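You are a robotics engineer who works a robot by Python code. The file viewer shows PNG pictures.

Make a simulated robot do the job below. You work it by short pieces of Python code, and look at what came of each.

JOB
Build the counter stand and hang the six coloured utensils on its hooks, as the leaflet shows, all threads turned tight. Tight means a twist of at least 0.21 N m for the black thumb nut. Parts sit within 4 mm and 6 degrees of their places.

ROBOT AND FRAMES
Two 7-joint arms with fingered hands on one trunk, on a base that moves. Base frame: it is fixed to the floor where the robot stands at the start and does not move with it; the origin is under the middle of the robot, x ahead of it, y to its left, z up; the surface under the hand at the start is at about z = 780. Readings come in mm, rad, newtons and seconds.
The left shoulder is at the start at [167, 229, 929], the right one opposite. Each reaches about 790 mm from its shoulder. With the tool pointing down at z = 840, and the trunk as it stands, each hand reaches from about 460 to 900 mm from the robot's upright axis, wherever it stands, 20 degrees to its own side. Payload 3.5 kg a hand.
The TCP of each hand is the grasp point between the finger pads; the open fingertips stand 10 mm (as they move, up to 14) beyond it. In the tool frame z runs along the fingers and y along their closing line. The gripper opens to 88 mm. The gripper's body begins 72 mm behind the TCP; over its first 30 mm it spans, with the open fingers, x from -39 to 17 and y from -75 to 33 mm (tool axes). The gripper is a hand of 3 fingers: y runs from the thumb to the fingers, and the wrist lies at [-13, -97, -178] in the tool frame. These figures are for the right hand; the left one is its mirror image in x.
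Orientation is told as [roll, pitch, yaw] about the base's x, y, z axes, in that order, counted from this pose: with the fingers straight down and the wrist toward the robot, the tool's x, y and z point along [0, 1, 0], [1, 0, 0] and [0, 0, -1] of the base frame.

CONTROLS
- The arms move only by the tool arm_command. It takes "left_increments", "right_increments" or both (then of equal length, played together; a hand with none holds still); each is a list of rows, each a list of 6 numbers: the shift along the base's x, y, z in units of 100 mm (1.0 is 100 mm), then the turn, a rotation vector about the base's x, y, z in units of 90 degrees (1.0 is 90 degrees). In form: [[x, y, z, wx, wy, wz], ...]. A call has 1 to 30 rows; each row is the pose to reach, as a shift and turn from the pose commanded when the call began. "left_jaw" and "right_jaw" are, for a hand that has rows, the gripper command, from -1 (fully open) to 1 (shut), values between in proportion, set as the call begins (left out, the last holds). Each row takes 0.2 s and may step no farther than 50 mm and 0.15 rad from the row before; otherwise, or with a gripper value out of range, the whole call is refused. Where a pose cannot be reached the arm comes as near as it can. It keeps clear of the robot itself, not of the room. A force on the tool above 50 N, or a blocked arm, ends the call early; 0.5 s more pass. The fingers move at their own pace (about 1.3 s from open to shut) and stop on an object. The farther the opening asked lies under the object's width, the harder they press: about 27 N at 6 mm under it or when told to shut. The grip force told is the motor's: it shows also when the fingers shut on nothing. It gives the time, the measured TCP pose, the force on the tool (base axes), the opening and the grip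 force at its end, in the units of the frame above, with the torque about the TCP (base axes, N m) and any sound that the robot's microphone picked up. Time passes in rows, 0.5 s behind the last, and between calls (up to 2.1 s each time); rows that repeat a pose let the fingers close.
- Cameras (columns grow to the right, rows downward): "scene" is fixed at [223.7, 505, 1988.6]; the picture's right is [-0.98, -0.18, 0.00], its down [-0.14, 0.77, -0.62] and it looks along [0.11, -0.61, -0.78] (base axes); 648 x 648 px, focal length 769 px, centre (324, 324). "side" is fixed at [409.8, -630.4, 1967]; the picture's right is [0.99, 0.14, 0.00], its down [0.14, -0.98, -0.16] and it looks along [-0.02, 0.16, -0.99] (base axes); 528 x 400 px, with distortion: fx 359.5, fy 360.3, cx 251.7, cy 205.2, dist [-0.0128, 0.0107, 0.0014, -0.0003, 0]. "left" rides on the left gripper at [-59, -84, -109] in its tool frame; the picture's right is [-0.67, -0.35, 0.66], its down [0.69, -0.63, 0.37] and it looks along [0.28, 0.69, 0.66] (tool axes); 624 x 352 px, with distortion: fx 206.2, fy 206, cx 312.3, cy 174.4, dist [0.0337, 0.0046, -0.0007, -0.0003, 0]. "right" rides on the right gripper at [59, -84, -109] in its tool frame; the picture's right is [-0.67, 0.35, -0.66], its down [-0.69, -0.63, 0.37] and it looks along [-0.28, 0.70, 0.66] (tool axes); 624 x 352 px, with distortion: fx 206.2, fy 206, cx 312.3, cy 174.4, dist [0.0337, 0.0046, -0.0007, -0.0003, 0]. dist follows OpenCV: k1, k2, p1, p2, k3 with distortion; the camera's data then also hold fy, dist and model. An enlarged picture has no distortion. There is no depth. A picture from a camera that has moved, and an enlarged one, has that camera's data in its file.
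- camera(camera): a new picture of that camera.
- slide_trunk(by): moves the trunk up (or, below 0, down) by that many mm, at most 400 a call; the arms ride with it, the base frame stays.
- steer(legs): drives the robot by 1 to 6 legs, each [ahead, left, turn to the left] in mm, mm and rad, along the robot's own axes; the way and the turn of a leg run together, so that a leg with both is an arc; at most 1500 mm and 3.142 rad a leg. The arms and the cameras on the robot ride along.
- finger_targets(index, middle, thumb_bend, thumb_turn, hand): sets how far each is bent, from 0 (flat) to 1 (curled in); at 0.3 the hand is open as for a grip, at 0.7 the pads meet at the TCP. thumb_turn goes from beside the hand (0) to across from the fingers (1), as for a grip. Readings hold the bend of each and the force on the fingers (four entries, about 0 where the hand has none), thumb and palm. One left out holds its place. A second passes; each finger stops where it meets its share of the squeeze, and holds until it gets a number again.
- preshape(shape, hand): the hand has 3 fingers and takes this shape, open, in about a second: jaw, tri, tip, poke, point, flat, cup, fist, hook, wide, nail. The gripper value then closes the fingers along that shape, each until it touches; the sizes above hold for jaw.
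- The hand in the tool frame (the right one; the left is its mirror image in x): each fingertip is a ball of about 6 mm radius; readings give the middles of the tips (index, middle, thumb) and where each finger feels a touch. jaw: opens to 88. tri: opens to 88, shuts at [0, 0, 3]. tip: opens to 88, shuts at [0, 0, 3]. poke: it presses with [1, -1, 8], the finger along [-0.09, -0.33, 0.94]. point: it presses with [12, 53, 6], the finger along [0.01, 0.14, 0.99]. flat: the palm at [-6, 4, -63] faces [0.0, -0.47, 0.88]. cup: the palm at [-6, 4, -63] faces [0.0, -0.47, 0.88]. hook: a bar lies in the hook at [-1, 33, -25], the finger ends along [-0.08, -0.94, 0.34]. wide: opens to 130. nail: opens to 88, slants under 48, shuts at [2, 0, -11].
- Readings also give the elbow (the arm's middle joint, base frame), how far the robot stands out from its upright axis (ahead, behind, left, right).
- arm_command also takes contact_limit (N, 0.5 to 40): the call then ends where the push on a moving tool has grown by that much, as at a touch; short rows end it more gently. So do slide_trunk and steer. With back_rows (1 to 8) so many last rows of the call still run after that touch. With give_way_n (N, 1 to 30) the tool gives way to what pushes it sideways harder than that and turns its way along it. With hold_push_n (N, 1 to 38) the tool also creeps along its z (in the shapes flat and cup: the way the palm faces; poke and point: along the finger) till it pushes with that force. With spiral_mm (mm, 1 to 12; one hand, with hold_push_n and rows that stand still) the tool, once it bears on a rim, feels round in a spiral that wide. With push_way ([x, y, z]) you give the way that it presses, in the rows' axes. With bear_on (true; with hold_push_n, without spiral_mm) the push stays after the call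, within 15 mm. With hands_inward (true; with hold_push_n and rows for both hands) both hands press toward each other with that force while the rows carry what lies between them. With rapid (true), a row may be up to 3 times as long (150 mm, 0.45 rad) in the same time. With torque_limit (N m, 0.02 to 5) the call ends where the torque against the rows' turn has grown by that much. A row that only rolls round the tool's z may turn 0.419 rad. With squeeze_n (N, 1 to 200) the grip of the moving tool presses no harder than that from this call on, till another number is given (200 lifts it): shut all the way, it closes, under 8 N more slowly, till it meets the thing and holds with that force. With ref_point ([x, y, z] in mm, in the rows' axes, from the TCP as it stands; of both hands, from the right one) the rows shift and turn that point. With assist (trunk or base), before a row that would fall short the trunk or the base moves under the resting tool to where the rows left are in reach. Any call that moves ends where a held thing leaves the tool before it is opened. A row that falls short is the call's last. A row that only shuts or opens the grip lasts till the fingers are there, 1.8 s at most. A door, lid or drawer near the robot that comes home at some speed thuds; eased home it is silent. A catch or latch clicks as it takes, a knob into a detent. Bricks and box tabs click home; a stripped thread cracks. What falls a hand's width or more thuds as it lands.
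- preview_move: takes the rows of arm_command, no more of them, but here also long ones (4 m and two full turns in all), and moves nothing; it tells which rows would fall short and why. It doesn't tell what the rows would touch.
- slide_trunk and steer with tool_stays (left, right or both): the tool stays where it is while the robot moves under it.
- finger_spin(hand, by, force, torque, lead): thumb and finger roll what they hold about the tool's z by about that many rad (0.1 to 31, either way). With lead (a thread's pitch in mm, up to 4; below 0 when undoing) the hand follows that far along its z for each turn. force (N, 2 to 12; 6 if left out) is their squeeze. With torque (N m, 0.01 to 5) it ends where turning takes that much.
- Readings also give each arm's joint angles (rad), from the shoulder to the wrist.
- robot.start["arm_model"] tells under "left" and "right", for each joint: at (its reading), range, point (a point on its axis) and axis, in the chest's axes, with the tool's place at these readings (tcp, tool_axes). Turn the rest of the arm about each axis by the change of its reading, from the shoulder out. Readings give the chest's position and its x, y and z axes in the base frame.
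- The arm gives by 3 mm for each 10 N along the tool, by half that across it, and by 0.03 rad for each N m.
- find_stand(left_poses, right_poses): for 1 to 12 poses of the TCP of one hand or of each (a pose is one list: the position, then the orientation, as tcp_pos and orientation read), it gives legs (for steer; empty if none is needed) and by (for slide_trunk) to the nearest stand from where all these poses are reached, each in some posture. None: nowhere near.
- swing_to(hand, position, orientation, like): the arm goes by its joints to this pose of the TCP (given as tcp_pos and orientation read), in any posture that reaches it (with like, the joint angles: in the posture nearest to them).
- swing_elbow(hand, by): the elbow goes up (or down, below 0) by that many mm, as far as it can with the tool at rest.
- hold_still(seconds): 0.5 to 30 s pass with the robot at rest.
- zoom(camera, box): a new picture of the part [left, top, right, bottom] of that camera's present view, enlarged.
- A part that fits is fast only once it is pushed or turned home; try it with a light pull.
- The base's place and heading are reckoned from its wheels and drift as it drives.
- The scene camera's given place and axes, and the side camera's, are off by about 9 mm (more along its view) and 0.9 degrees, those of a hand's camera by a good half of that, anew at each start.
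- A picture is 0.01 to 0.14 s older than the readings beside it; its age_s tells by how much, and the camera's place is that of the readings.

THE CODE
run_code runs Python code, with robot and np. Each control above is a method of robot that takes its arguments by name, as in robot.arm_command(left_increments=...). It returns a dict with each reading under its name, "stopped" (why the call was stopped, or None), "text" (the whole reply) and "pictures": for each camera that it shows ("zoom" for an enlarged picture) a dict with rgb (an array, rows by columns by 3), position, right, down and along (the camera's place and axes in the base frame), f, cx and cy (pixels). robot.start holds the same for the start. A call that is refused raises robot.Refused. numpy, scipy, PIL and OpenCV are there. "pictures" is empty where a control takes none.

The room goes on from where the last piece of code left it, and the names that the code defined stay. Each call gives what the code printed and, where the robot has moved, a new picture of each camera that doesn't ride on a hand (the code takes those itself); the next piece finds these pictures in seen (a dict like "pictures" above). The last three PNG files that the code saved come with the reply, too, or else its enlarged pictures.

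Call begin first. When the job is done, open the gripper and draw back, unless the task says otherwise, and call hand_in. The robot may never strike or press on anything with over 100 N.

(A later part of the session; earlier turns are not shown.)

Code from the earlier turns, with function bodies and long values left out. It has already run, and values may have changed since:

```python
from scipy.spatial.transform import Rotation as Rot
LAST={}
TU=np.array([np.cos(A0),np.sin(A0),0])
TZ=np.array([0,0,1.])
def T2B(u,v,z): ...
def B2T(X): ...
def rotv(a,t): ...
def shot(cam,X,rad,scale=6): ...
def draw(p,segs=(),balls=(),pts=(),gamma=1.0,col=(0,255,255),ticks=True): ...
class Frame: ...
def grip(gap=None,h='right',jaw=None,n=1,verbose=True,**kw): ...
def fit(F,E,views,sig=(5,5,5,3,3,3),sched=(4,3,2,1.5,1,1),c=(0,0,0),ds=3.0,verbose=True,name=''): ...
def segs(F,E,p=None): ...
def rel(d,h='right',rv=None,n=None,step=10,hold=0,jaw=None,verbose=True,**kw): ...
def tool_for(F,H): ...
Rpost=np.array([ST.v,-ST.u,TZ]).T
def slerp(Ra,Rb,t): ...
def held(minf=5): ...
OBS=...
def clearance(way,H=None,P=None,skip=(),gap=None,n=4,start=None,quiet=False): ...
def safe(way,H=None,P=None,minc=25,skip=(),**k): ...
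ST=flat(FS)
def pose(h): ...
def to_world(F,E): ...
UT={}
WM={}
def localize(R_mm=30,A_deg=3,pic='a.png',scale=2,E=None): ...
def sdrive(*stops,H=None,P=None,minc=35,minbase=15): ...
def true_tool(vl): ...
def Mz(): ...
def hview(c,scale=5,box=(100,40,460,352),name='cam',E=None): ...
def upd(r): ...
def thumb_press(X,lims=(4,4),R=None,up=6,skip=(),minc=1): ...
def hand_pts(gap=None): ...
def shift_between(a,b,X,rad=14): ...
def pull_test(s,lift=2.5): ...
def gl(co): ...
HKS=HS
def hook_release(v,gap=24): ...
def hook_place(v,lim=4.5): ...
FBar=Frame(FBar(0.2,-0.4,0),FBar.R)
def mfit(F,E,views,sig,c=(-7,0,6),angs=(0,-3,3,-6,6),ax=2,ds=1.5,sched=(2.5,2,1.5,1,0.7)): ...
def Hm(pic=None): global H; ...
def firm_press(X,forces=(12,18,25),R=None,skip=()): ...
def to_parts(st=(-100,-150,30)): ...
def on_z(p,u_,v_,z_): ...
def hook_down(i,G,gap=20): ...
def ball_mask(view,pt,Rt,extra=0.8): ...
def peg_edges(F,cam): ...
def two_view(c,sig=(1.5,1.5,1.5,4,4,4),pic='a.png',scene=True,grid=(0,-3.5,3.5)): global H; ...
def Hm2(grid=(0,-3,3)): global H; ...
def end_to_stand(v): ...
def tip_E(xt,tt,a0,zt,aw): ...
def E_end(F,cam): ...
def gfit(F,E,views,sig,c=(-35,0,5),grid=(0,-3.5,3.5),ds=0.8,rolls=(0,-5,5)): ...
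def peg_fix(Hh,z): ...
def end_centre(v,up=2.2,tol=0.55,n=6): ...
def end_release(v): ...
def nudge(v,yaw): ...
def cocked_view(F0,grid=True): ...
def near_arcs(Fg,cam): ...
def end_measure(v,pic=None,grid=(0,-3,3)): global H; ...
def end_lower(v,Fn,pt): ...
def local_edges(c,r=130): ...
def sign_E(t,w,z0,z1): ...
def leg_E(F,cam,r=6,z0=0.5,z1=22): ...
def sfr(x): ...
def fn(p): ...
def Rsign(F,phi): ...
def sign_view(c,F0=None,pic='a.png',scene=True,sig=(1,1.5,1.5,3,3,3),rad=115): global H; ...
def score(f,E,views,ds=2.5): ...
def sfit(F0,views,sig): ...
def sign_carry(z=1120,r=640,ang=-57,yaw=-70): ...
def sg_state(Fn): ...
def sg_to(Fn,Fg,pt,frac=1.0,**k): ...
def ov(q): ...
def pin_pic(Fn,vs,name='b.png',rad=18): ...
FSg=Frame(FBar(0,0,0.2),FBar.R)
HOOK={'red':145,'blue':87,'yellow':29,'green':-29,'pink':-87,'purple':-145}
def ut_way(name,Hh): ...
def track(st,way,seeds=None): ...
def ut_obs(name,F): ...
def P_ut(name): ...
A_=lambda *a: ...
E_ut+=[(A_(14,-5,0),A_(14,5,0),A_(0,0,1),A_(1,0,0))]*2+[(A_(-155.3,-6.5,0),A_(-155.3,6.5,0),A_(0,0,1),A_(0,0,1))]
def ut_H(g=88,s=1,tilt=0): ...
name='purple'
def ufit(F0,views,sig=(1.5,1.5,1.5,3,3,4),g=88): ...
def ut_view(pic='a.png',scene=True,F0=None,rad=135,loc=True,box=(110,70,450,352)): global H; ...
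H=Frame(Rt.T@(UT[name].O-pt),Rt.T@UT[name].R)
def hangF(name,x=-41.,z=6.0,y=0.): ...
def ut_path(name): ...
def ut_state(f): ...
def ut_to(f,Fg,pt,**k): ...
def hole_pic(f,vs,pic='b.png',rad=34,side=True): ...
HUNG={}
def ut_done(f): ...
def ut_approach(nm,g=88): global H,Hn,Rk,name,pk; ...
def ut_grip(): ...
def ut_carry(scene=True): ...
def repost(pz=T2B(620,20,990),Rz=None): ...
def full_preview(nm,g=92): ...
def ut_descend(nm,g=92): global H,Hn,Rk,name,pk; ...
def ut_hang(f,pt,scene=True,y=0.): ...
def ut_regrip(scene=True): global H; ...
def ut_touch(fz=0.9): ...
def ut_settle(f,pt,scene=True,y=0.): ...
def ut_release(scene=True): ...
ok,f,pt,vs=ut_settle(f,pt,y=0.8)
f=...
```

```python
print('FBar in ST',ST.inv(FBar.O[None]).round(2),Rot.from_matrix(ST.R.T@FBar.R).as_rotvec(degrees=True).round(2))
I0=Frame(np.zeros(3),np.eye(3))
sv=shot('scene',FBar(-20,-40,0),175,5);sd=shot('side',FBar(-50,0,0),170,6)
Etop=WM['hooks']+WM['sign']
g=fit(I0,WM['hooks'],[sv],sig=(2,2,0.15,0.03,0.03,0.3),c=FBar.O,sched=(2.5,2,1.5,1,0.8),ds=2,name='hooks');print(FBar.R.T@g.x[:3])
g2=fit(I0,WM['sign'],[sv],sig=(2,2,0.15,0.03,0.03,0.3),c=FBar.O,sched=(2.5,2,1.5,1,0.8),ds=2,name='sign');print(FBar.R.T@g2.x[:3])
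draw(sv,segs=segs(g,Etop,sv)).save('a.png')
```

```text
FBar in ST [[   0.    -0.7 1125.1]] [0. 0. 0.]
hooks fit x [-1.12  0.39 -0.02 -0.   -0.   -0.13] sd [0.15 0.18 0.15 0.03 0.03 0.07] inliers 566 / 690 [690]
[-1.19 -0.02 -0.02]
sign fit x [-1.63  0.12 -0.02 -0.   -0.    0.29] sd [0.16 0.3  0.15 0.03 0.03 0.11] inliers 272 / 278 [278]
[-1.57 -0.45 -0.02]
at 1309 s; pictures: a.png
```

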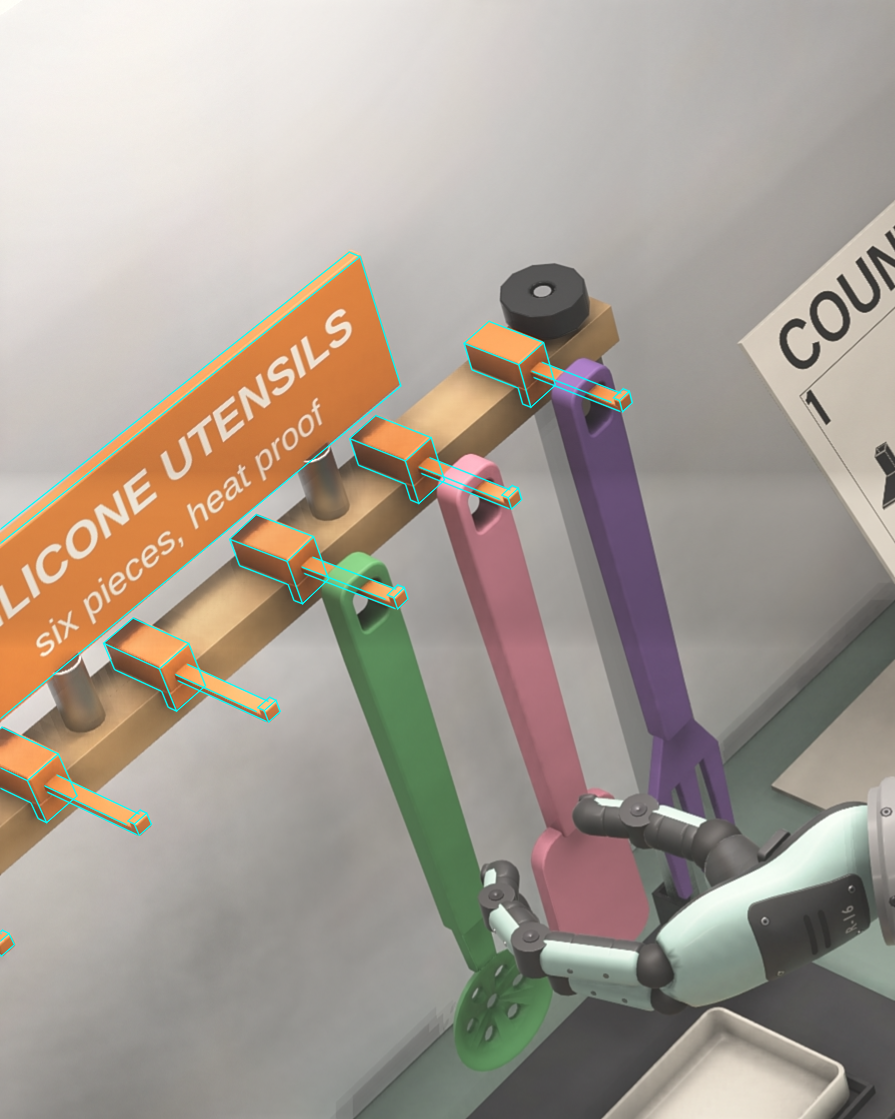

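```python
FBar0=FBar;Rpost0=Rpost
def top_apply(g):
    global FBar,FSg,Rpost
    T=lambda F:Frame(g.O+g.R@F.O,g.R@F.R)
    FBar=T(FBar);FSg=T(FSg)
    for k in HKS: HKS[k]=T(HKS[k])
    WM['hooks']=to_world(g,WM['hooks']);WM['sign']=to_world(g,WM['sign'])
    for k in list(OBS):
        if k.startswith(('hk','arm','sign')): OBS[k]=(T(OBS[k][0]),)+tuple(OBS[k][1:])
    d=FBar0.inv(FBar.O[None])[0];Rpost=rotv(FBar0.v,d[0]/330.)@Rpost0
    for n_ in HUNG:
        if 'h_'+n_ in OBS: HUNG[n_]=T(HUNG[n_]);ut_obs(n_,HUNG[n_]);WM[n_]=to_world(HUNG[n_],E_ut)
    print('top now at',d.round(2),'yaw',Rot.from_matrix(FBar0.R.T@FBar.R).as_rotvec(degrees=True).round(2))
def top_check():
    sv=shot('scene',FBar(-20,-40,0),175,5)
    g=fit(I0,WM['hooks'],[sv],sig=(2,2,0.1,0.02,0.02,0.2),c=FBar.O,sched=(2,1.5,1,0.8),ds=2,name='hooks');top_apply(g);return sv
top_apply(g)
def hung_check(views,names=None):
    global name
    keep=name
    for n_ in names or list(HUNG):
        name=n_;f=fit(HUNG[n_],E_ut,views,sig=(0.4,1.5,1.5,1.5,0.7,0.7),c=(0,0,-4.5),sched=(2,1.5,1,0.8),ds=2,verbose=False);print(n_,f.n,f.ntot,f.sd.round(2),end='');ut_state(f);ut_done(f)
    name=keep
vl=hview(FBar(-36,-50,-90),name='cam',box=(40,60,460,352),scale=4)
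hung_check([sv,ball_mask(dict(vl),*true_tool(vl),1.5)])
def ut_back(nm):
    """from the stand to a high hover over the next utensil, in a roomy posture"""
    pk_,Rk_=tool_for(UT[nm],ut_H(92));p,R=pose('right');v=max(B2T(pk_)[1],60);a=T2B(625,v,980)
    safe([(p-TU*40,R),((p+a)/2+TZ*10-TU*25,slerp(R,Rk_,0.5)),(a,Rk_)],minc=20,step=35,ang=0.12)
    q=np.array(LAST['right_joint angles'])
    if q[0]<0 or q[4]>-0.6: repost(a,Rk_)
ut_back('yellow')
if full_preview('yellow') and ut_descend('yellow'): f,pt,Rt,vs=ut_grip()
```

```text
top now at [-1.19 -0.02 -0.02] yaw [ 0.   -0.   -0.13]
cam fit x [-1.39 -0.58  0.14 -0.12 -0.16 -0.09] sd [0.29 0.06 0.22 0.05 0.09 0.06] inliers 640 / 726 [726]
purple 286 292 [0.38 0.42 0.44 0.56 0.18 0.18]   hole middle in hook frame [-37.4   1.   -2. ] rot about u,v,z [ 0.  -0.3  1.3]
pink 422 488 [0.22 0.13 0.18 0.53 0.12 0.08]   hole middle in hook frame [-36.8   1.1  -2.1] rot about u,v,z [-0.  -0.3  1.2]
green 526 554 [0.21 0.1  0.14 0.54 0.09 0.06]   hole middle in hook frame [-36.7   0.2  -1.9] rot about u,v,z [ 0.1 -0.3 -1.5]
stop:  T [625.9  95.5 981.9] F(T) [ 0.7  0.9 -0.2] M [-0.03  0.02  0.02] gap 31.2 q [-0.56  2.56 -0.06  1.65  0.18  0.94  1.  ] elbT [ 412.  -53. 1341.]
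0.8 [ 0.65  1.67 -0.56  1.72 -1.3   1.22  1.91]
[ 620.   57. 1008.] [ 0.01  0.02 -1.  ] [ 386. -104. 1335.]
[ 615.   33. 1017.] [-0.    0.03 -1.  ] [ 370. -145. 1318.]
[ 611.   23. 1013.] [-0.02  0.04 -1.  ] [ 364. -177. 1288.]
[ 611.   30. 1001.] [-0.03  0.04 -1.  ] [ 370. -195. 1250.]
[616.  54. 987.] [-0.03  0.03 -1.  ] [ 386. -198. 1212.]
[625.  95. 980.] [-0.  0. -1.] [ 411. -184. 1179.]
clearance [('arm29', (159.4, 'hand15', np.float64(0.0))), ('h_yellow', (162.1, 'hand0', np.float64(6.0))), ('arm-29', (164.3, 'hand15', np.float64(5.78))), ('h_red', (165.8, 'hand2', np.float64(5.78)))]
stop:  T [625.6  95.4 980.4] F(T) [ 0.1 -0.2  0. ] M [ 0.01  0.01 -0.01] gap 31.3 q [ 0.6   1.68 -0.51  1.73 -1.3   1.22  1.91] elbT [ 410. -180. 1184.]
21 every row is in reach
right fingertips at the last pose, as now bent (base frame): [[818.0, -248.0, 1023.0], [818.0, -248.0, 1038.0], [804.0, -290.0, 1028.0]]
clearance [('h_yellow', (4.1, 'hand2', np.float64(1.0))), ('uboard', (7.7, 'hand1', np.float64(1.0))), ('table', (16.7, 'hand1', np.float64(1.0))), ('h_red', (29.5, 'hand7', np.float64(1.0)))]
grip clearance 4.1
goto err T [-2.4 -0.3  1.6] rot [-0.28 -0.1   0.14] F [0.0, 0.4, 0.4] q [ 0.49  1.44 -0.68  1.63 -1.38  0.95  1.84] None
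  approach err T [-1.92 -1.53  0.95] rot [-0.11 -0.02  0.05] 566 641 [0.09 0.1  0.17]
  approach err T [ 0.57  0.43 -0.72] rot [-0.08 -0.03  0.04] 563 646 [0.09 0.1  0.17]
  approach err T [ 0.67 -0.05 -0.51] rot [-0.08 -0.06  0.02] 567 653 [0.09 0.1  0.16]
stop:  T [621.8  95.8 809.4] F(T) [ 0.2 -0.2  0.2] M [0.01 0.06 0.05] gap 31.3 q [ 0.48  1.39 -0.7   1.58 -1.39  0.93  1.82] elbT [ 422. -170. 1094.]
cam fit x [-1.33  1.44 -0.54 -0.09 -0.02  0.12] sd [0.1  0.12 0.19 0.05 0.09 0.06] inliers 417 / 487 [487]
grip point [-92.4  -0.2  -3.4]
stop:  T [622.2  95.1 806.4] F(T) [ 0.5 -0.5 -0.3] M [ 0.01  0.03 -0.02] gap 31.3 q [ 0.49  1.39 -0.7   1.58 -1.39  0.93  1.82] elbT [ 421. -167. 1094.]
cam fit x [ 1.03  0.14  0.78 -0.17 -0.09  0.09] sd [0.1  0.12 0.19 0.05 0.09 0.06] inliers 405 / 477 [477]
grip point [-92.    0.3  -5.2]
gap 13.2 grip 10.0 tips [[5.7, 12.4, 3.5], [-8.9, 13.4, 3.1], [0.4, -13.3, 2.9]] ff [5.8, 3.8, 0.0, 0.1, 9.5, 0.0] F [-0.3, -0.5, -0.3] None
   ff [5.8, 3.8, 0.0, 0.1, 9.5, 0.0] [[5.7, 12.4, 3.5], [-8.9, 13.4, 3.1], [0.4, -13.3, 2.9]] 13.2 OK
stop:  T [621.5  96.1 821.1] F(T) [-0.1 -0.3 -0.5] M [ 0.01 -0.02 -0.03] gap 13.1 q [ 0.49  1.42 -0.69  1.61 -1.39  0.94  1.83] elbT [ 421. -171. 1101.]
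   ff [5.8, 3.9, 0.0, 0.0, 9.4, 0.0] [[5.6, 13.1, 3.2], [-8.9, 13.4, 3.1], [0.4, -13.3, 2.9]] 13.1 OK
   t 1325.0 loc (405, 452, array([0.11, 0.12, 0.19])) | fit 302 335 343 sd [0.2  0.08 0.12 0.77 0.1  0.07] | in hand [-0.1 -1.1 -1.6] grip at [-92.3   0.7  -5.1]
at 1325 s; pictures: scene, side, a.png, b.png
```

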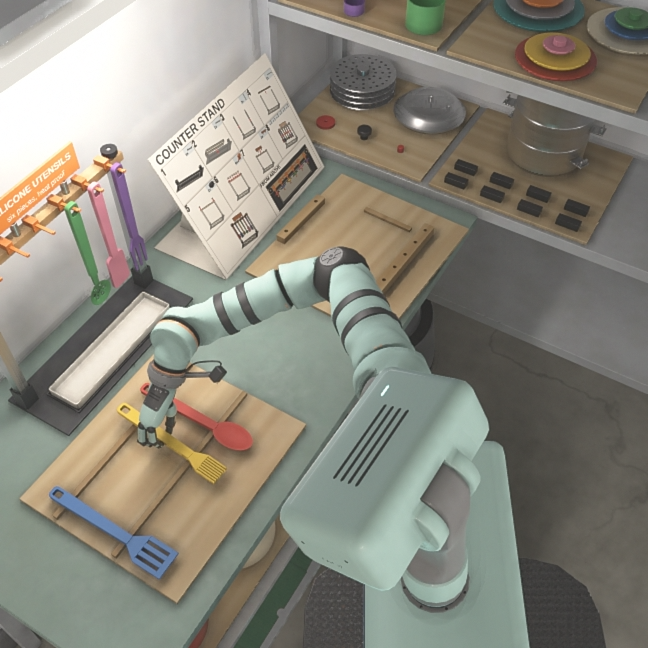

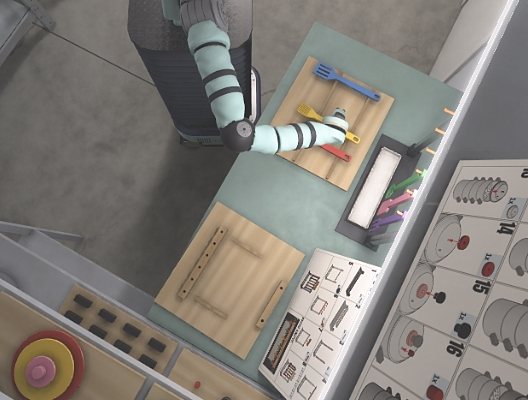

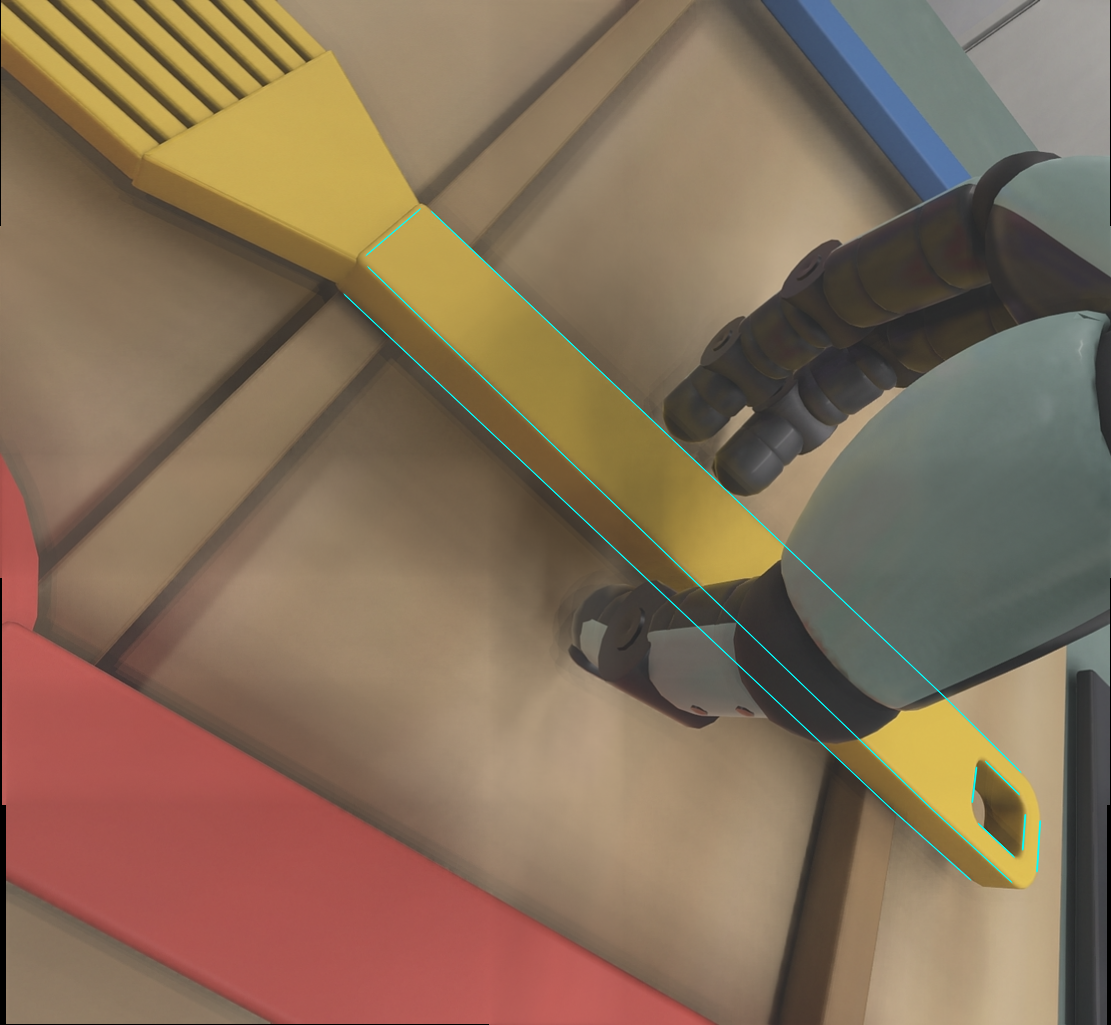

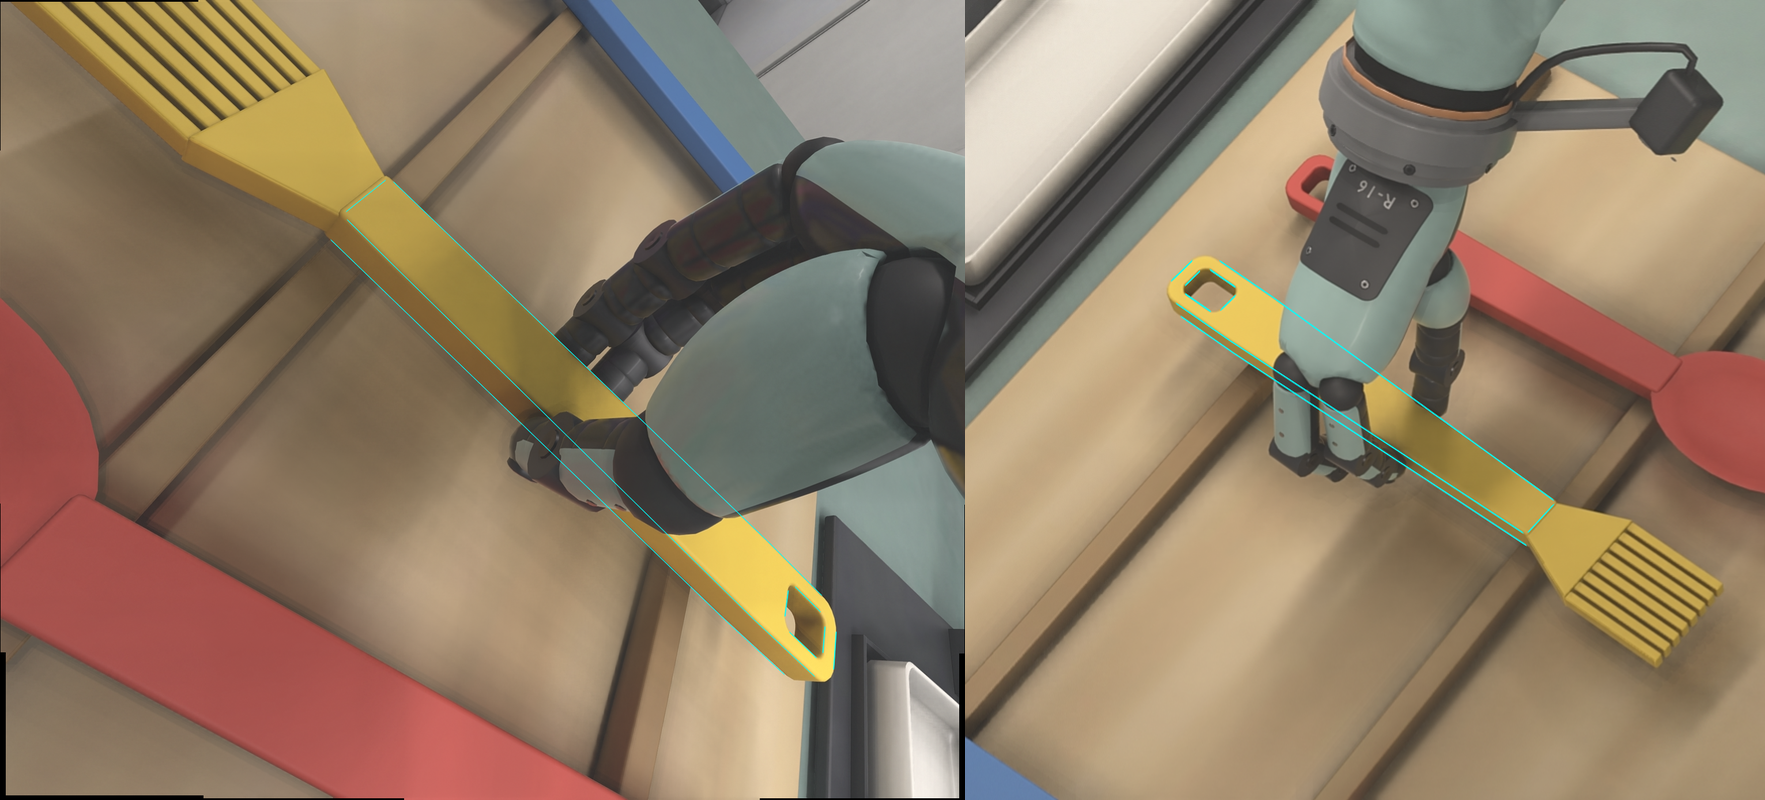

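```python
f,pt,Rt,vs=ut_carry()
```

```text
clearance [('hk29', (14.0, 'held', np.float64(4.0))), ('hd_green', (14.1, 'held', np.float64(3.8))), ('top', (20.1, 'held', np.float64(4.0))), ('signlegs', (24.0, 'held', np.float64(4.0))), ('h_green', (26.2, 'hand7', np.float64(4.0))), ('sign', (30.5, 'held', np.float64(4.0)))]
stop:  T [ 815.8    8.5 1035.5] F(T) [-0.2 -0.2 -0.9] M [ 0.01  0.03 -0.01] gap 13.0 q [ 0.14  1.11  0.21  1.53 -1.26  0.36  0.61] elbT [ 369. -184. 1021.]
   ff [5.7, 3.8, 0.0, 0.0, 9.6, 0.0] [[5.0, 12.0, 3.4], [-8.9, 13.4, 3.1], [0.4, -13.3, 2.9]] 13.0 OK
   t 1331.5 loc (443, 512, array([0.36, 0.17, 0.34])) | fit 276 314 341 sd [0.29 0.1  0.13 0.69 0.12 0.1 ] | in hand [-2.  -0.3 -1. ] grip at [-91.6   1.1  -5.6]
   hole middle in hook frame [-83.1   0.5   5.3] rot about u,v,z [-0.4  1.  -1.6]
stop:  T [ 833.2    8.9 1036.3] F(T) [ 0.3  0.  -0.1] M [ 0.05 -0.02  0.01] gap 13.0 q [ 0.24  1.06  0.23  1.42 -1.23  0.49  0.43] elbT [ 383. -165. 1010.]
   ff [5.6, 3.9, 0.1, 0.0, 9.6, 0.0] [[5.0, 12.0, 3.4], [-8.9, 13.4, 3.1], [0.4, -13.3, 2.9]] 13.0 OK
   t 1332.7 loc (400, 446, array([0.43, 0.13, 0.41])) | fit 263 312 344 sd [0.37 0.1  0.13 0.66 0.12 0.1 ] | in hand [-1.2 -0.2 -1.1] grip at [-90.8   1.5  -6.1]
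   hole middle in hook frame [-66.5  -0.2   6.4] rot about u,v,z [-0.1  0.2  1.1]
at 1333 s; pictures: scene, side, a.png, b.png
```

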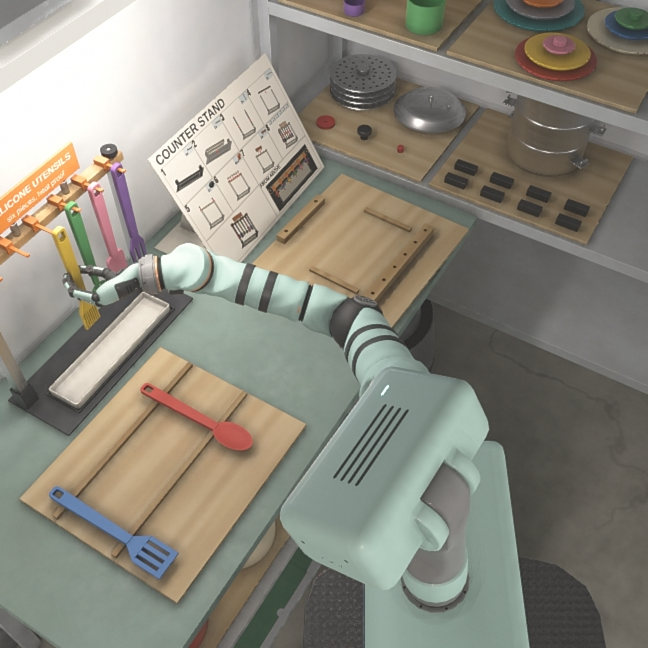

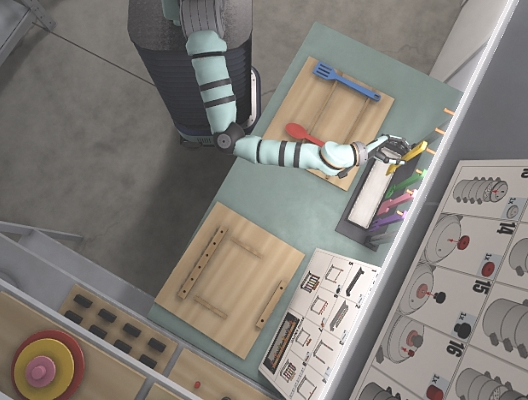

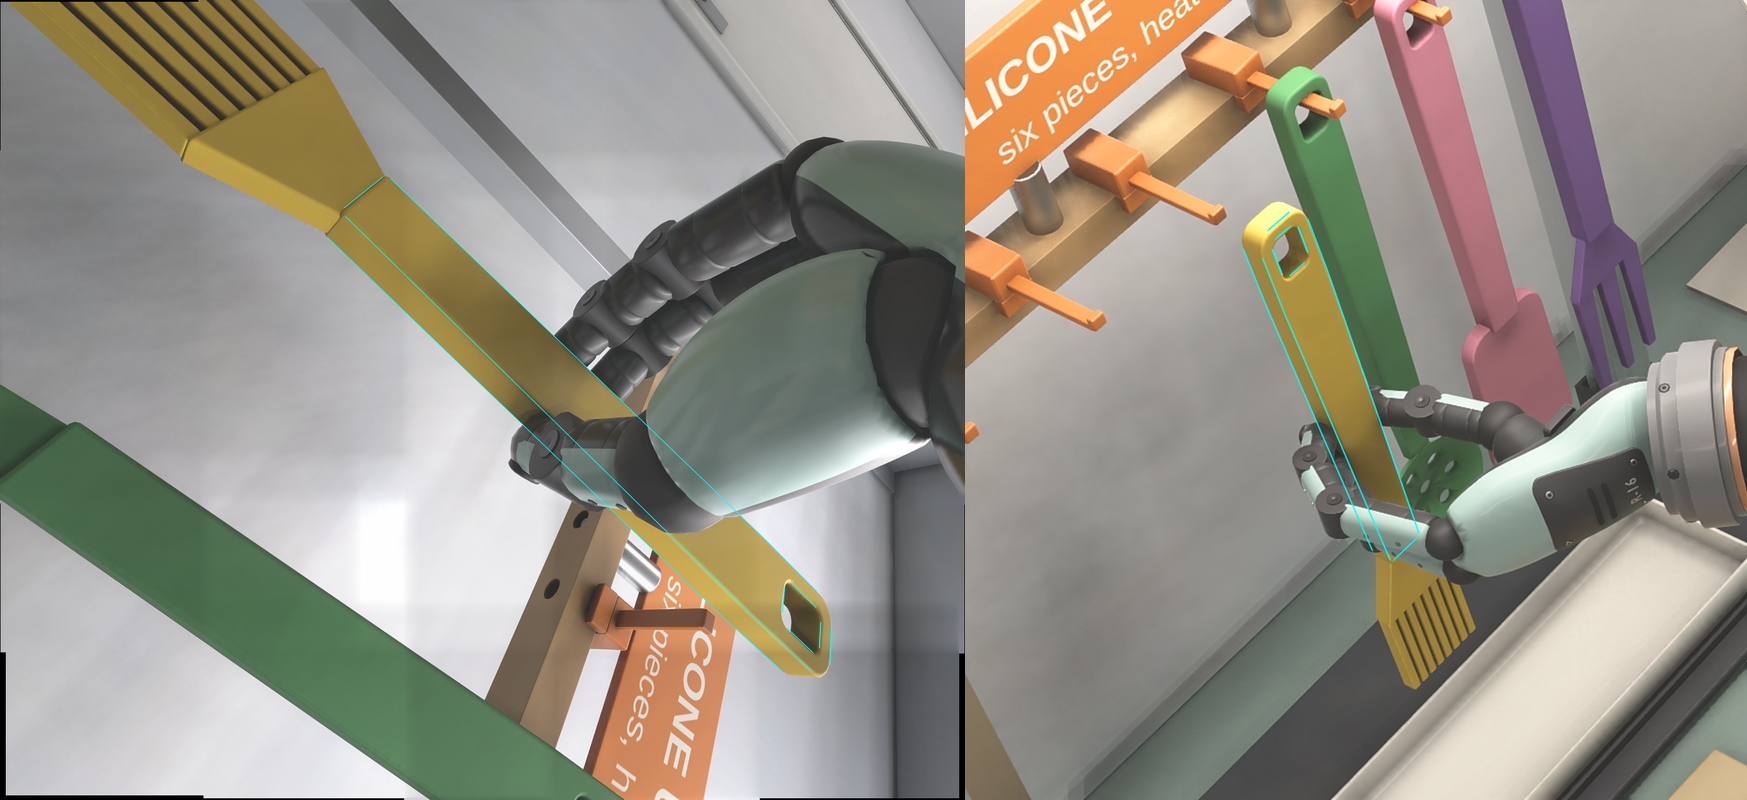

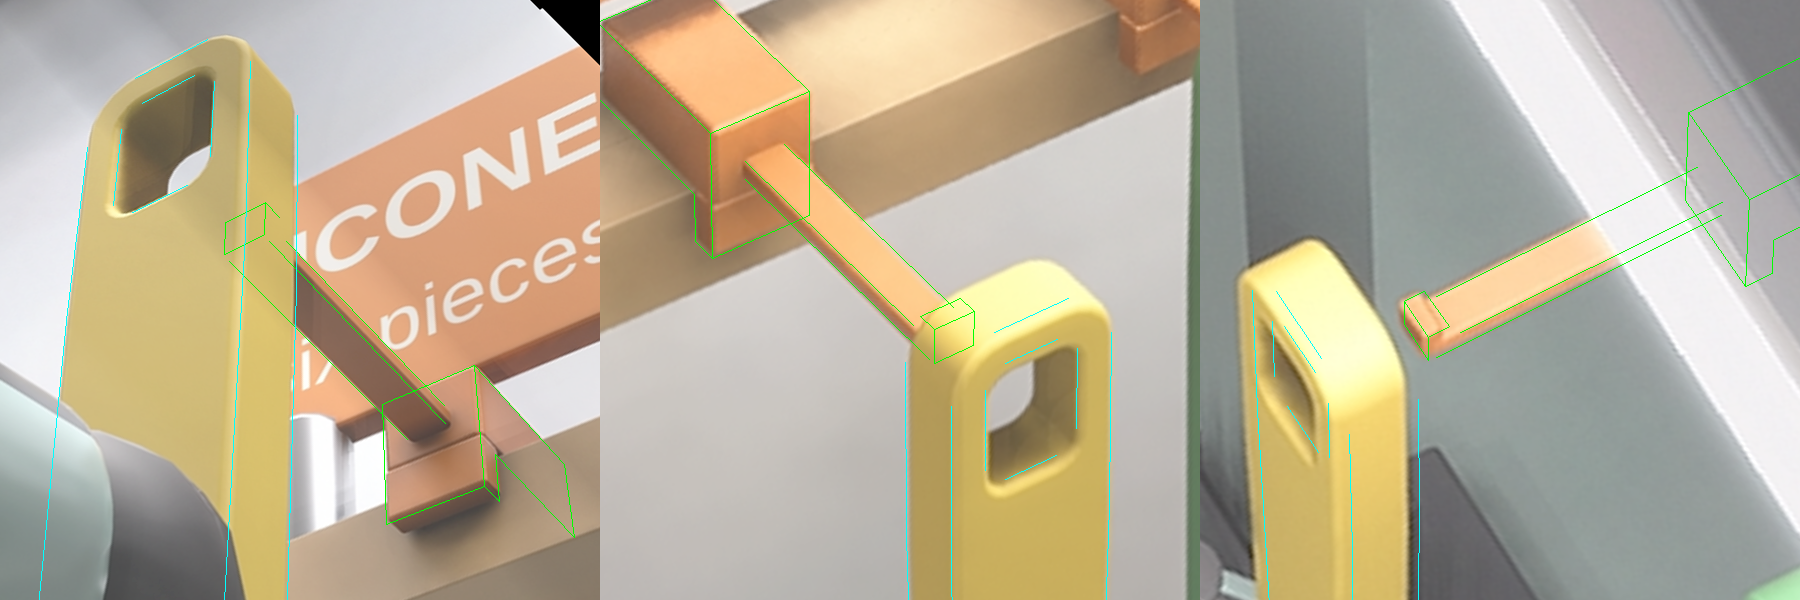

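```python
def ut_slide(f,pt,scene=True,y=0.):
    K=HKS[HOOK[name]];c,_=ut_state(f)
    assert abs(c[1])<1.6 and abs(c[2]-6)<2.5,c
    r=rel(K.R@(np.array([-38,y,5.5])-c),step=5,hold=1,contact_limit=1.5);ok=held()
    f,pt,Rt,vs=ut_view(None,scene=scene);c,rv=ut_state(f)
    if not ok or c[0]<-46: hole_pic(f,vs,'a.png');return False,f,pt,vs
    return ut_settle(f,pt,scene,y)
ok,f,pt,vs=ut_slide(f,pt);print(ok)
if ok: f=ut_release();top_check()
```

```text
hole middle in hook frame [-66.5  -0.2   6.4] rot about u,v,z [-0.1  0.2  1.1]
stop:  T [ 863.5    8.9 1035.9] F(T) [ 0.2  0.3 -0.8] M [ 0.    0.02 -0.01] gap 13.0 q [ 0.38  1.03  0.19  1.25 -1.22  0.57  0.31] elbT [ 406. -142. 1011.]
   ff [5.7, 3.8, 0.0, 0.1, 9.5, 0.1] [[5.0, 12.0, 3.4], [-8.9, 13.4, 3.1], [0.4, -13.3, 2.9]] 13.0 OK
   t 1334.3 loc (314, 342, array([0.36, 0.08, 0.35])) | fit 276 320 344 sd [0.28 0.1  0.13 0.68 0.11 0.1 ] | in hand [-1.2 -0.2 -1.1] grip at [-90.9   1.6  -6.1]
   hole middle in hook frame [-38.2  -0.1   4.7] rot about u,v,z [-0.   0.2  0.9]
   t 1335.1 loc (306, 340, array([0.34, 0.08, 0.31])) | fit 267 326 344 sd [0.25 0.1  0.13 0.7  0.12 0.1 ] | in hand [-1.3 -0.3 -1. ] grip at [-91.6   1.4  -6. ]
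   hole middle in hook frame [-37.    0.6   0.9] rot about u,v,z [ 0.2 -0.2 -0.1]
stop: stopped in row 5 (right hand): the force on the tool changed by as muc T [ 861.9   11.7 1030.8] F(T) [1.3 0.7 2.7] M [ 0.    0.   -0.01] gap 11.8 q [ 0.38  1.01  0.19  1.25 -1.22  0.55  0.3 ] elbT [ 405. -136. 1007.]
[-0.35, -0.36, -0.22] [5.6, 3.6, 0.0, 0.0, 9.6, 0.0]
[0.31, -0.24, 2.54]
   t 1337.6 loc (302, 343, array([0.34, 0.08, 0.33])) | fit 276 321 344 sd [0.29 0.1  0.13 0.7  0.12 0.1 ] | in hand [-1.2 -0.4 -1. ] grip at [-91.3   1.4  -5.6]
   hole middle in hook frame [-36.7   0.6  -2.1] rot about u,v,z [ 0.2 -0.3 -0.1]
True
[0.1, -0.55, 1.79]
gap 31.7 grip 0.2 tips [[5.0, 22.1, 3.3], [-9.2, 22.1, 2.9], [0.4, -23.4, 3.2]] ff [0.0, 0.0, 0.1, 0.0, 0.0, 0.0] F [-0.2, 0.1, -0.6] None
stop:  T [ 808.8   10.1 1029. ] F(T) [-0.2  0.6  0. ] M [ 0.03 -0.01  0.  ] gap 31.7 q [ 0.13  1.06  0.24  1.54 -1.22  0.38  0.51] elbT [ 362. -179. 1009.]
   t 1343.5 loc (361, 415, array([0.36, 0.2 , 0.35])) | fit 340 402 425 sd [0.23 0.08 0.11 0.68 0.11 0.07] | in hand [-2.1 -0.5 -0.9] grip at [-90.    1.2  49.5]
   hole middle in hook frame [-36.7   0.4  -2.3] rot about u,v,z [ 0.  -0.3 -0.9]
hooks fit x [-0.42  0.16 -0.01 -0.   -0.   -0.03] sd [0.13 0.14 0.1  0.02 0.02 0.07] inliers 562 / 690 [690]
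top now at [-1.64 -0.01 -0.02] yaw [ 0.   -0.01 -0.16]
at 1344 s; pictures: scene, side, a.png, b.png, c.png
```

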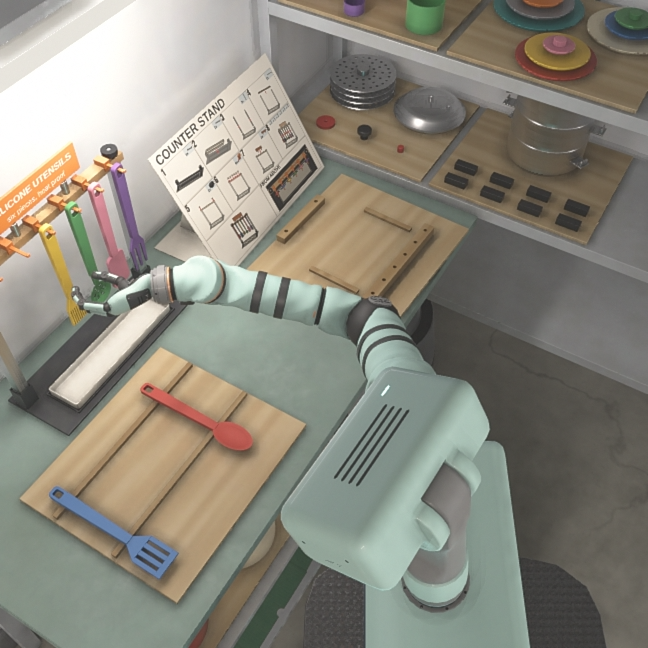

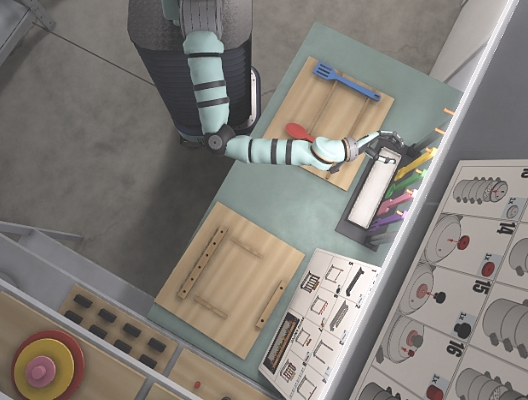

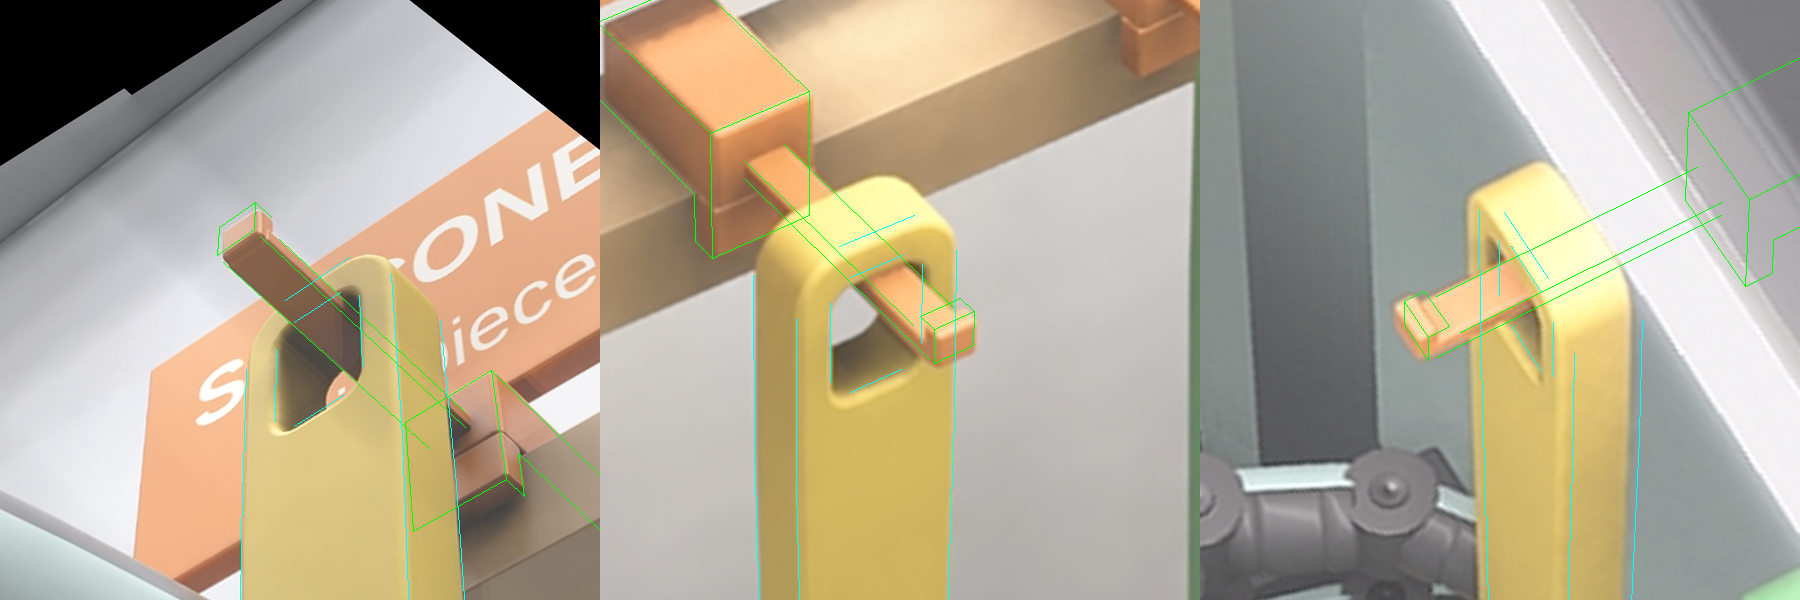

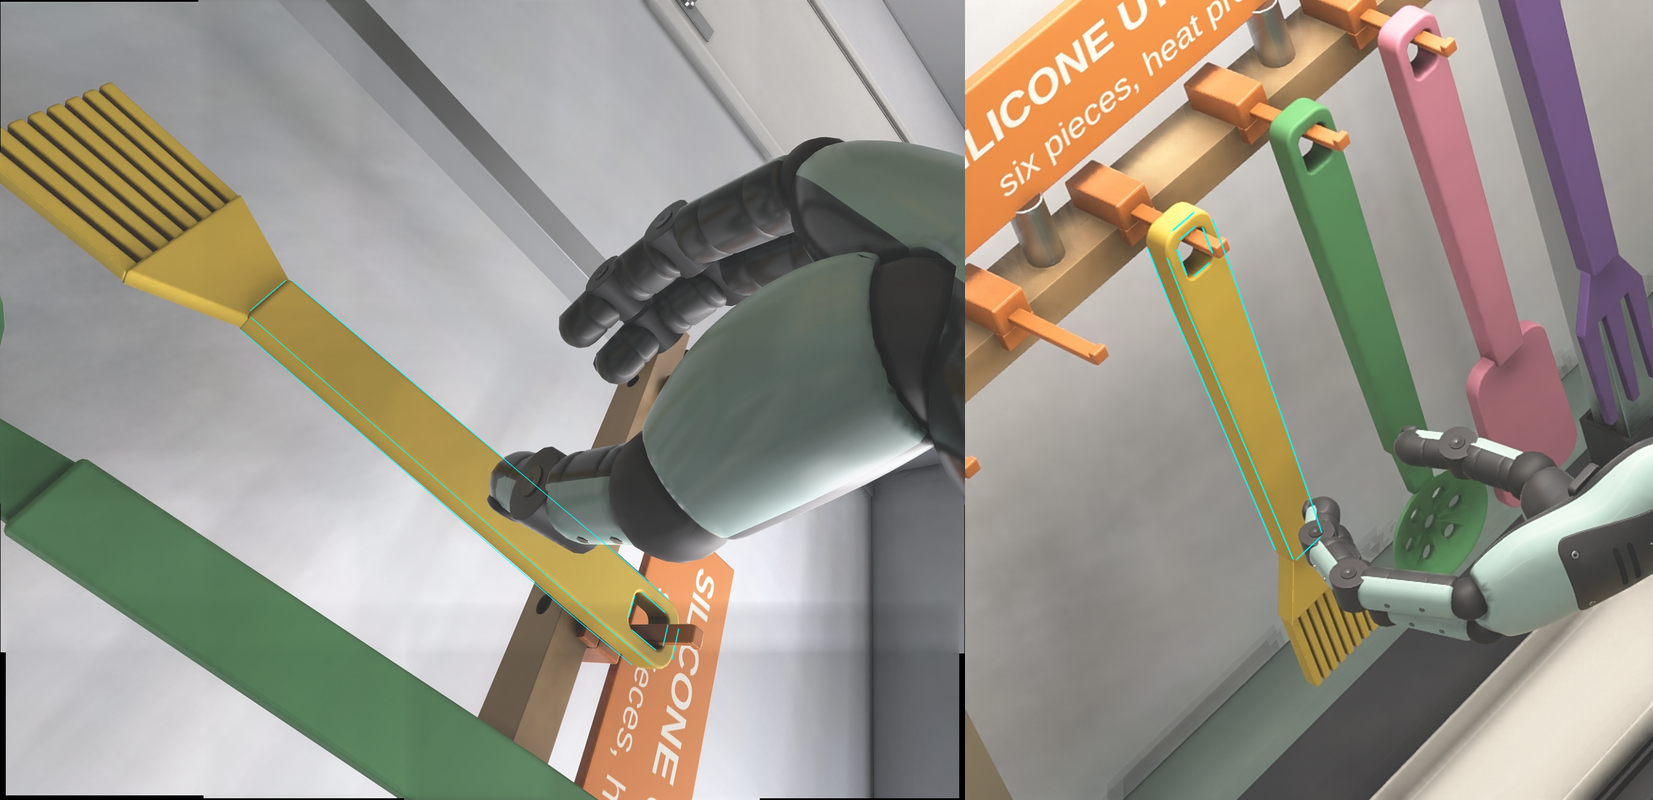

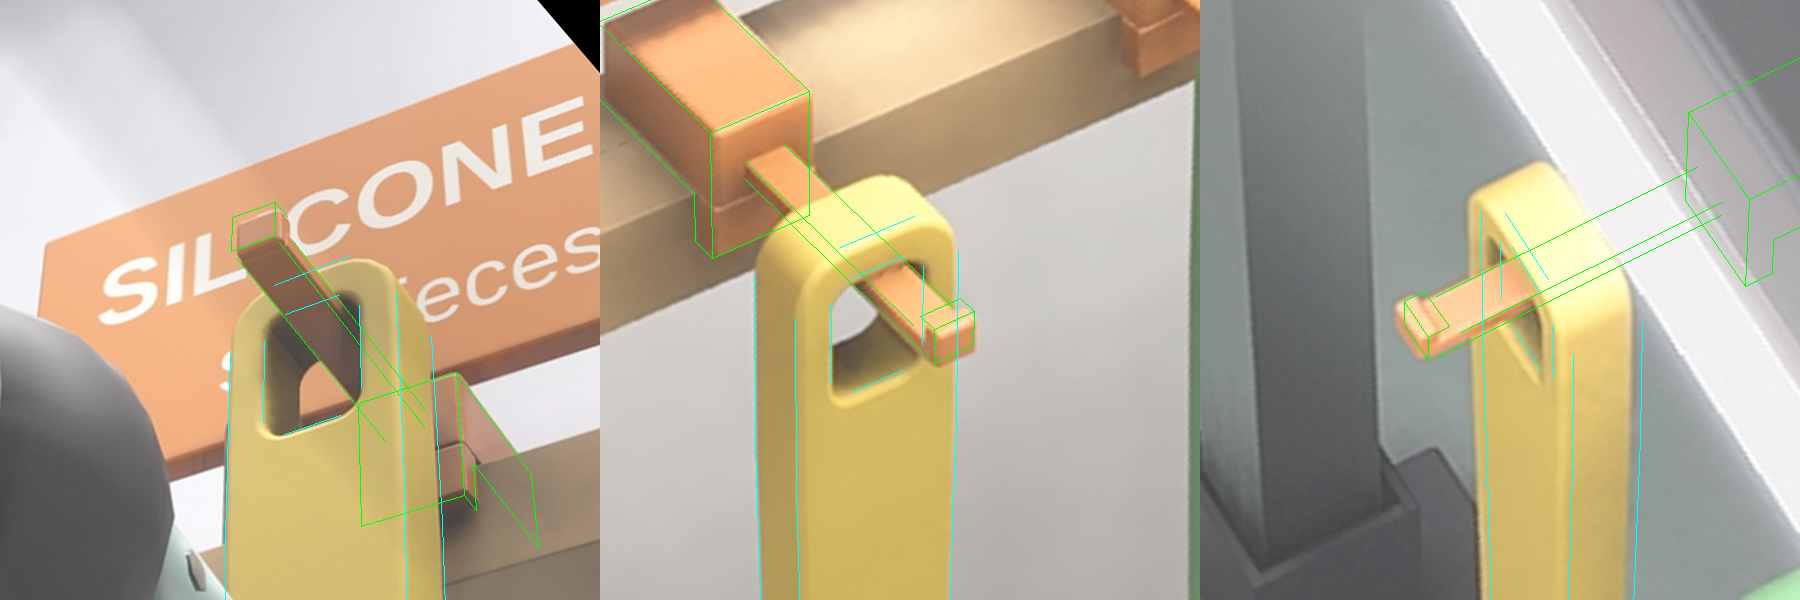

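```python
ut_back('yellow')
sdrive((38,320,None));localize(R_mm=20,A_deg=2)
pk_,Rk_=tool_for(UT['blue'],ut_H(95));safe([(T2B(620,250,950),Rk_)],minc=20)
if full_preview('blue',95) and ut_descend('blue',95): f,pt,Rt,vs=ut_grip()
```

```text
stop:  T [625.4  94.9 982.1] F(T) [-0.5  0.7 -1.2] M [ 0.    0.   -0.04] gap 31.7 q [-0.87  2.17  0.62  1.61 -0.63  0.93  1.59] elbT [ 408. -143. 1275.]
0.81 [ 0.65  1.65 -0.57  1.71 -1.32  1.21  1.91]
[ 629.   55. 1002.] [ 0.04 -0.02 -1.  ] [ 385. -168. 1274.]
[ 632.   32. 1008.] [ 0.05 -0.02 -1.  ] [ 373. -187. 1262.]
[ 631.   25. 1005.] [ 0.05 -0.01 -1.  ] [ 369. -200. 1242.]
[630.  33. 996.] [ 0.03  0.01 -1.  ] [ 375. -205. 1218.]
[628.  58. 986.] [ 0.01  0.02 -1.  ] [ 390. -200. 1196.]
[625.  95. 980.] [-0.  0. -1.] [ 411. -184. 1180.]
clearance [('arm29', (158.4, 'hand15', np.float64(0.0))), ('arm-29', (163.2, 'hand15', np.float64(0.0))), ('h_red', (165.6, 'hand2', np.float64(5.75))), ('arm87', (167.8, 'hand15', np.float64(0.0)))]
stop:  T [625.2  95.2 979.6] F(T) [ 0.2 -0.  -0.7] M [ 0.06  0.   -0.03] gap 31.7 q [ 0.6   1.68 -0.52  1.73 -1.29  1.2   1.91] elbT [ 410. -185. 1183.]
drive clearance [('base/table', 69), ('arm87', 158), ('arm145', 158), ('arm29', 159)]
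drive None [ 36.8 322.4  29.5] [496.0, 243.0, 463.0, 594.0]
localize: peak 2.5, inliers 409/430, dz 0.2, sd [0.09 0.11 0.04] hand moved by [-0.   0.2 -0. ] turn -0.09 base [ 36.9 323.6  29.3]
stop:  T [620.6 250.9 948.9] F(T) [-0.3  0.3 -0.6] M [-0.02  0.    0.01] gap 31.7 q [ 0.72  1.52 -0.61  1.75 -1.46  1.19  2.02] elbT [ 434.  -54. 1148.]
20 every row is in reach
right fingertips at the last pose, as now bent (base frame): [[836.0, -194.0, 1020.0], [836.0, -194.0, 1034.0], [821.0, -236.0, 1025.0]]
clearance [('h_blue', (4.3, 'hand2', np.float64(1.0))), ('uboard', (7.9, 'hand1', np.float64(1.0))), ('table', (16.9, 'hand1', np.float64(1.0))), ('hd_blue', (45.9, 'hand0', np.float64(0.93)))]
grip clearance 4.3
goto err T [-0.2 -0.4  2.6] rot [ 0.04 -0.04 -0.31] F [0.1, -0.2, 0.1] q [ 0.63  1.31 -0.72  1.66 -1.59  0.99  2.04] None
  approach err T [-0.44 -1.14  1.86] rot [-0.06 -0.16 -0.21] 317 336 [0.17 0.2  0.33]
  approach err T [ 0.03 -0.14 -0.5 ] rot [-0.11 -0.21 -0.2 ] 320 337 [0.18 0.2  0.32]
stop:  T [615.2 270.3 808.3] F(T) [-0.1 -0.4  0.4] M [ 0.03 -0.01 -0.01] gap 31.7 q [ 0.62  1.26 -0.74  1.62 -1.6   0.96  2.02] elbT [ 441.  -33. 1067.]
cam fit x [-0.04 -0.82 -0.13  0.07 -0.05 -0.08] sd [0.19 0.23 0.32 0.14 0.12 0.11] inliers 286 / 308 [308]
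grip point [-95.6   0.4  -4.2]
gap 14.7 grip 10.1 tips [[5.6, 11.5, 3.2], [-9.5, 12.7, 2.8], [1.1, -14.2, 1.8]] ff [5.5, 3.9, 0.1, 0.0, 9.3, 0.1] F [0.3, 0.8, 0.3] None
   ff [5.5, 3.9, 0.1, 0.0, 9.3, 0.1] [[5.6, 11.5, 3.2], [-9.5, 12.7, 2.8], [1.1, -14.2, 1.8]] 14.7 OK
stop:  T [615.1 270.1 823.1] F(T) [ 0.  -0.6 -0.3] M [ 0.03 -0.01  0.01] gap 14.7 q [ 0.63  1.29 -0.73  1.65 -1.6   0.98  2.04] elbT [ 443.  -36. 1077.]
   ff [5.5, 3.8, 0.0, 0.1, 9.2, 0.0] [[5.6, 11.5, 3.2], [-9.5, 12.7, 2.8], [1.1, -14.2, 1.8]] 14.7 OK
   t 1360.8 loc (85, 85, array([1.11, 2.8 , 0.38])) | fit 222 279 313 sd [0.31 0.13 0.17 0.84 0.14 0.09] | in hand [ 0.5  0.9 -1.9] grip at [-95.8   0.7  -3.6]
at 1361 s; pictures: scene, side, a.png, b.png
```

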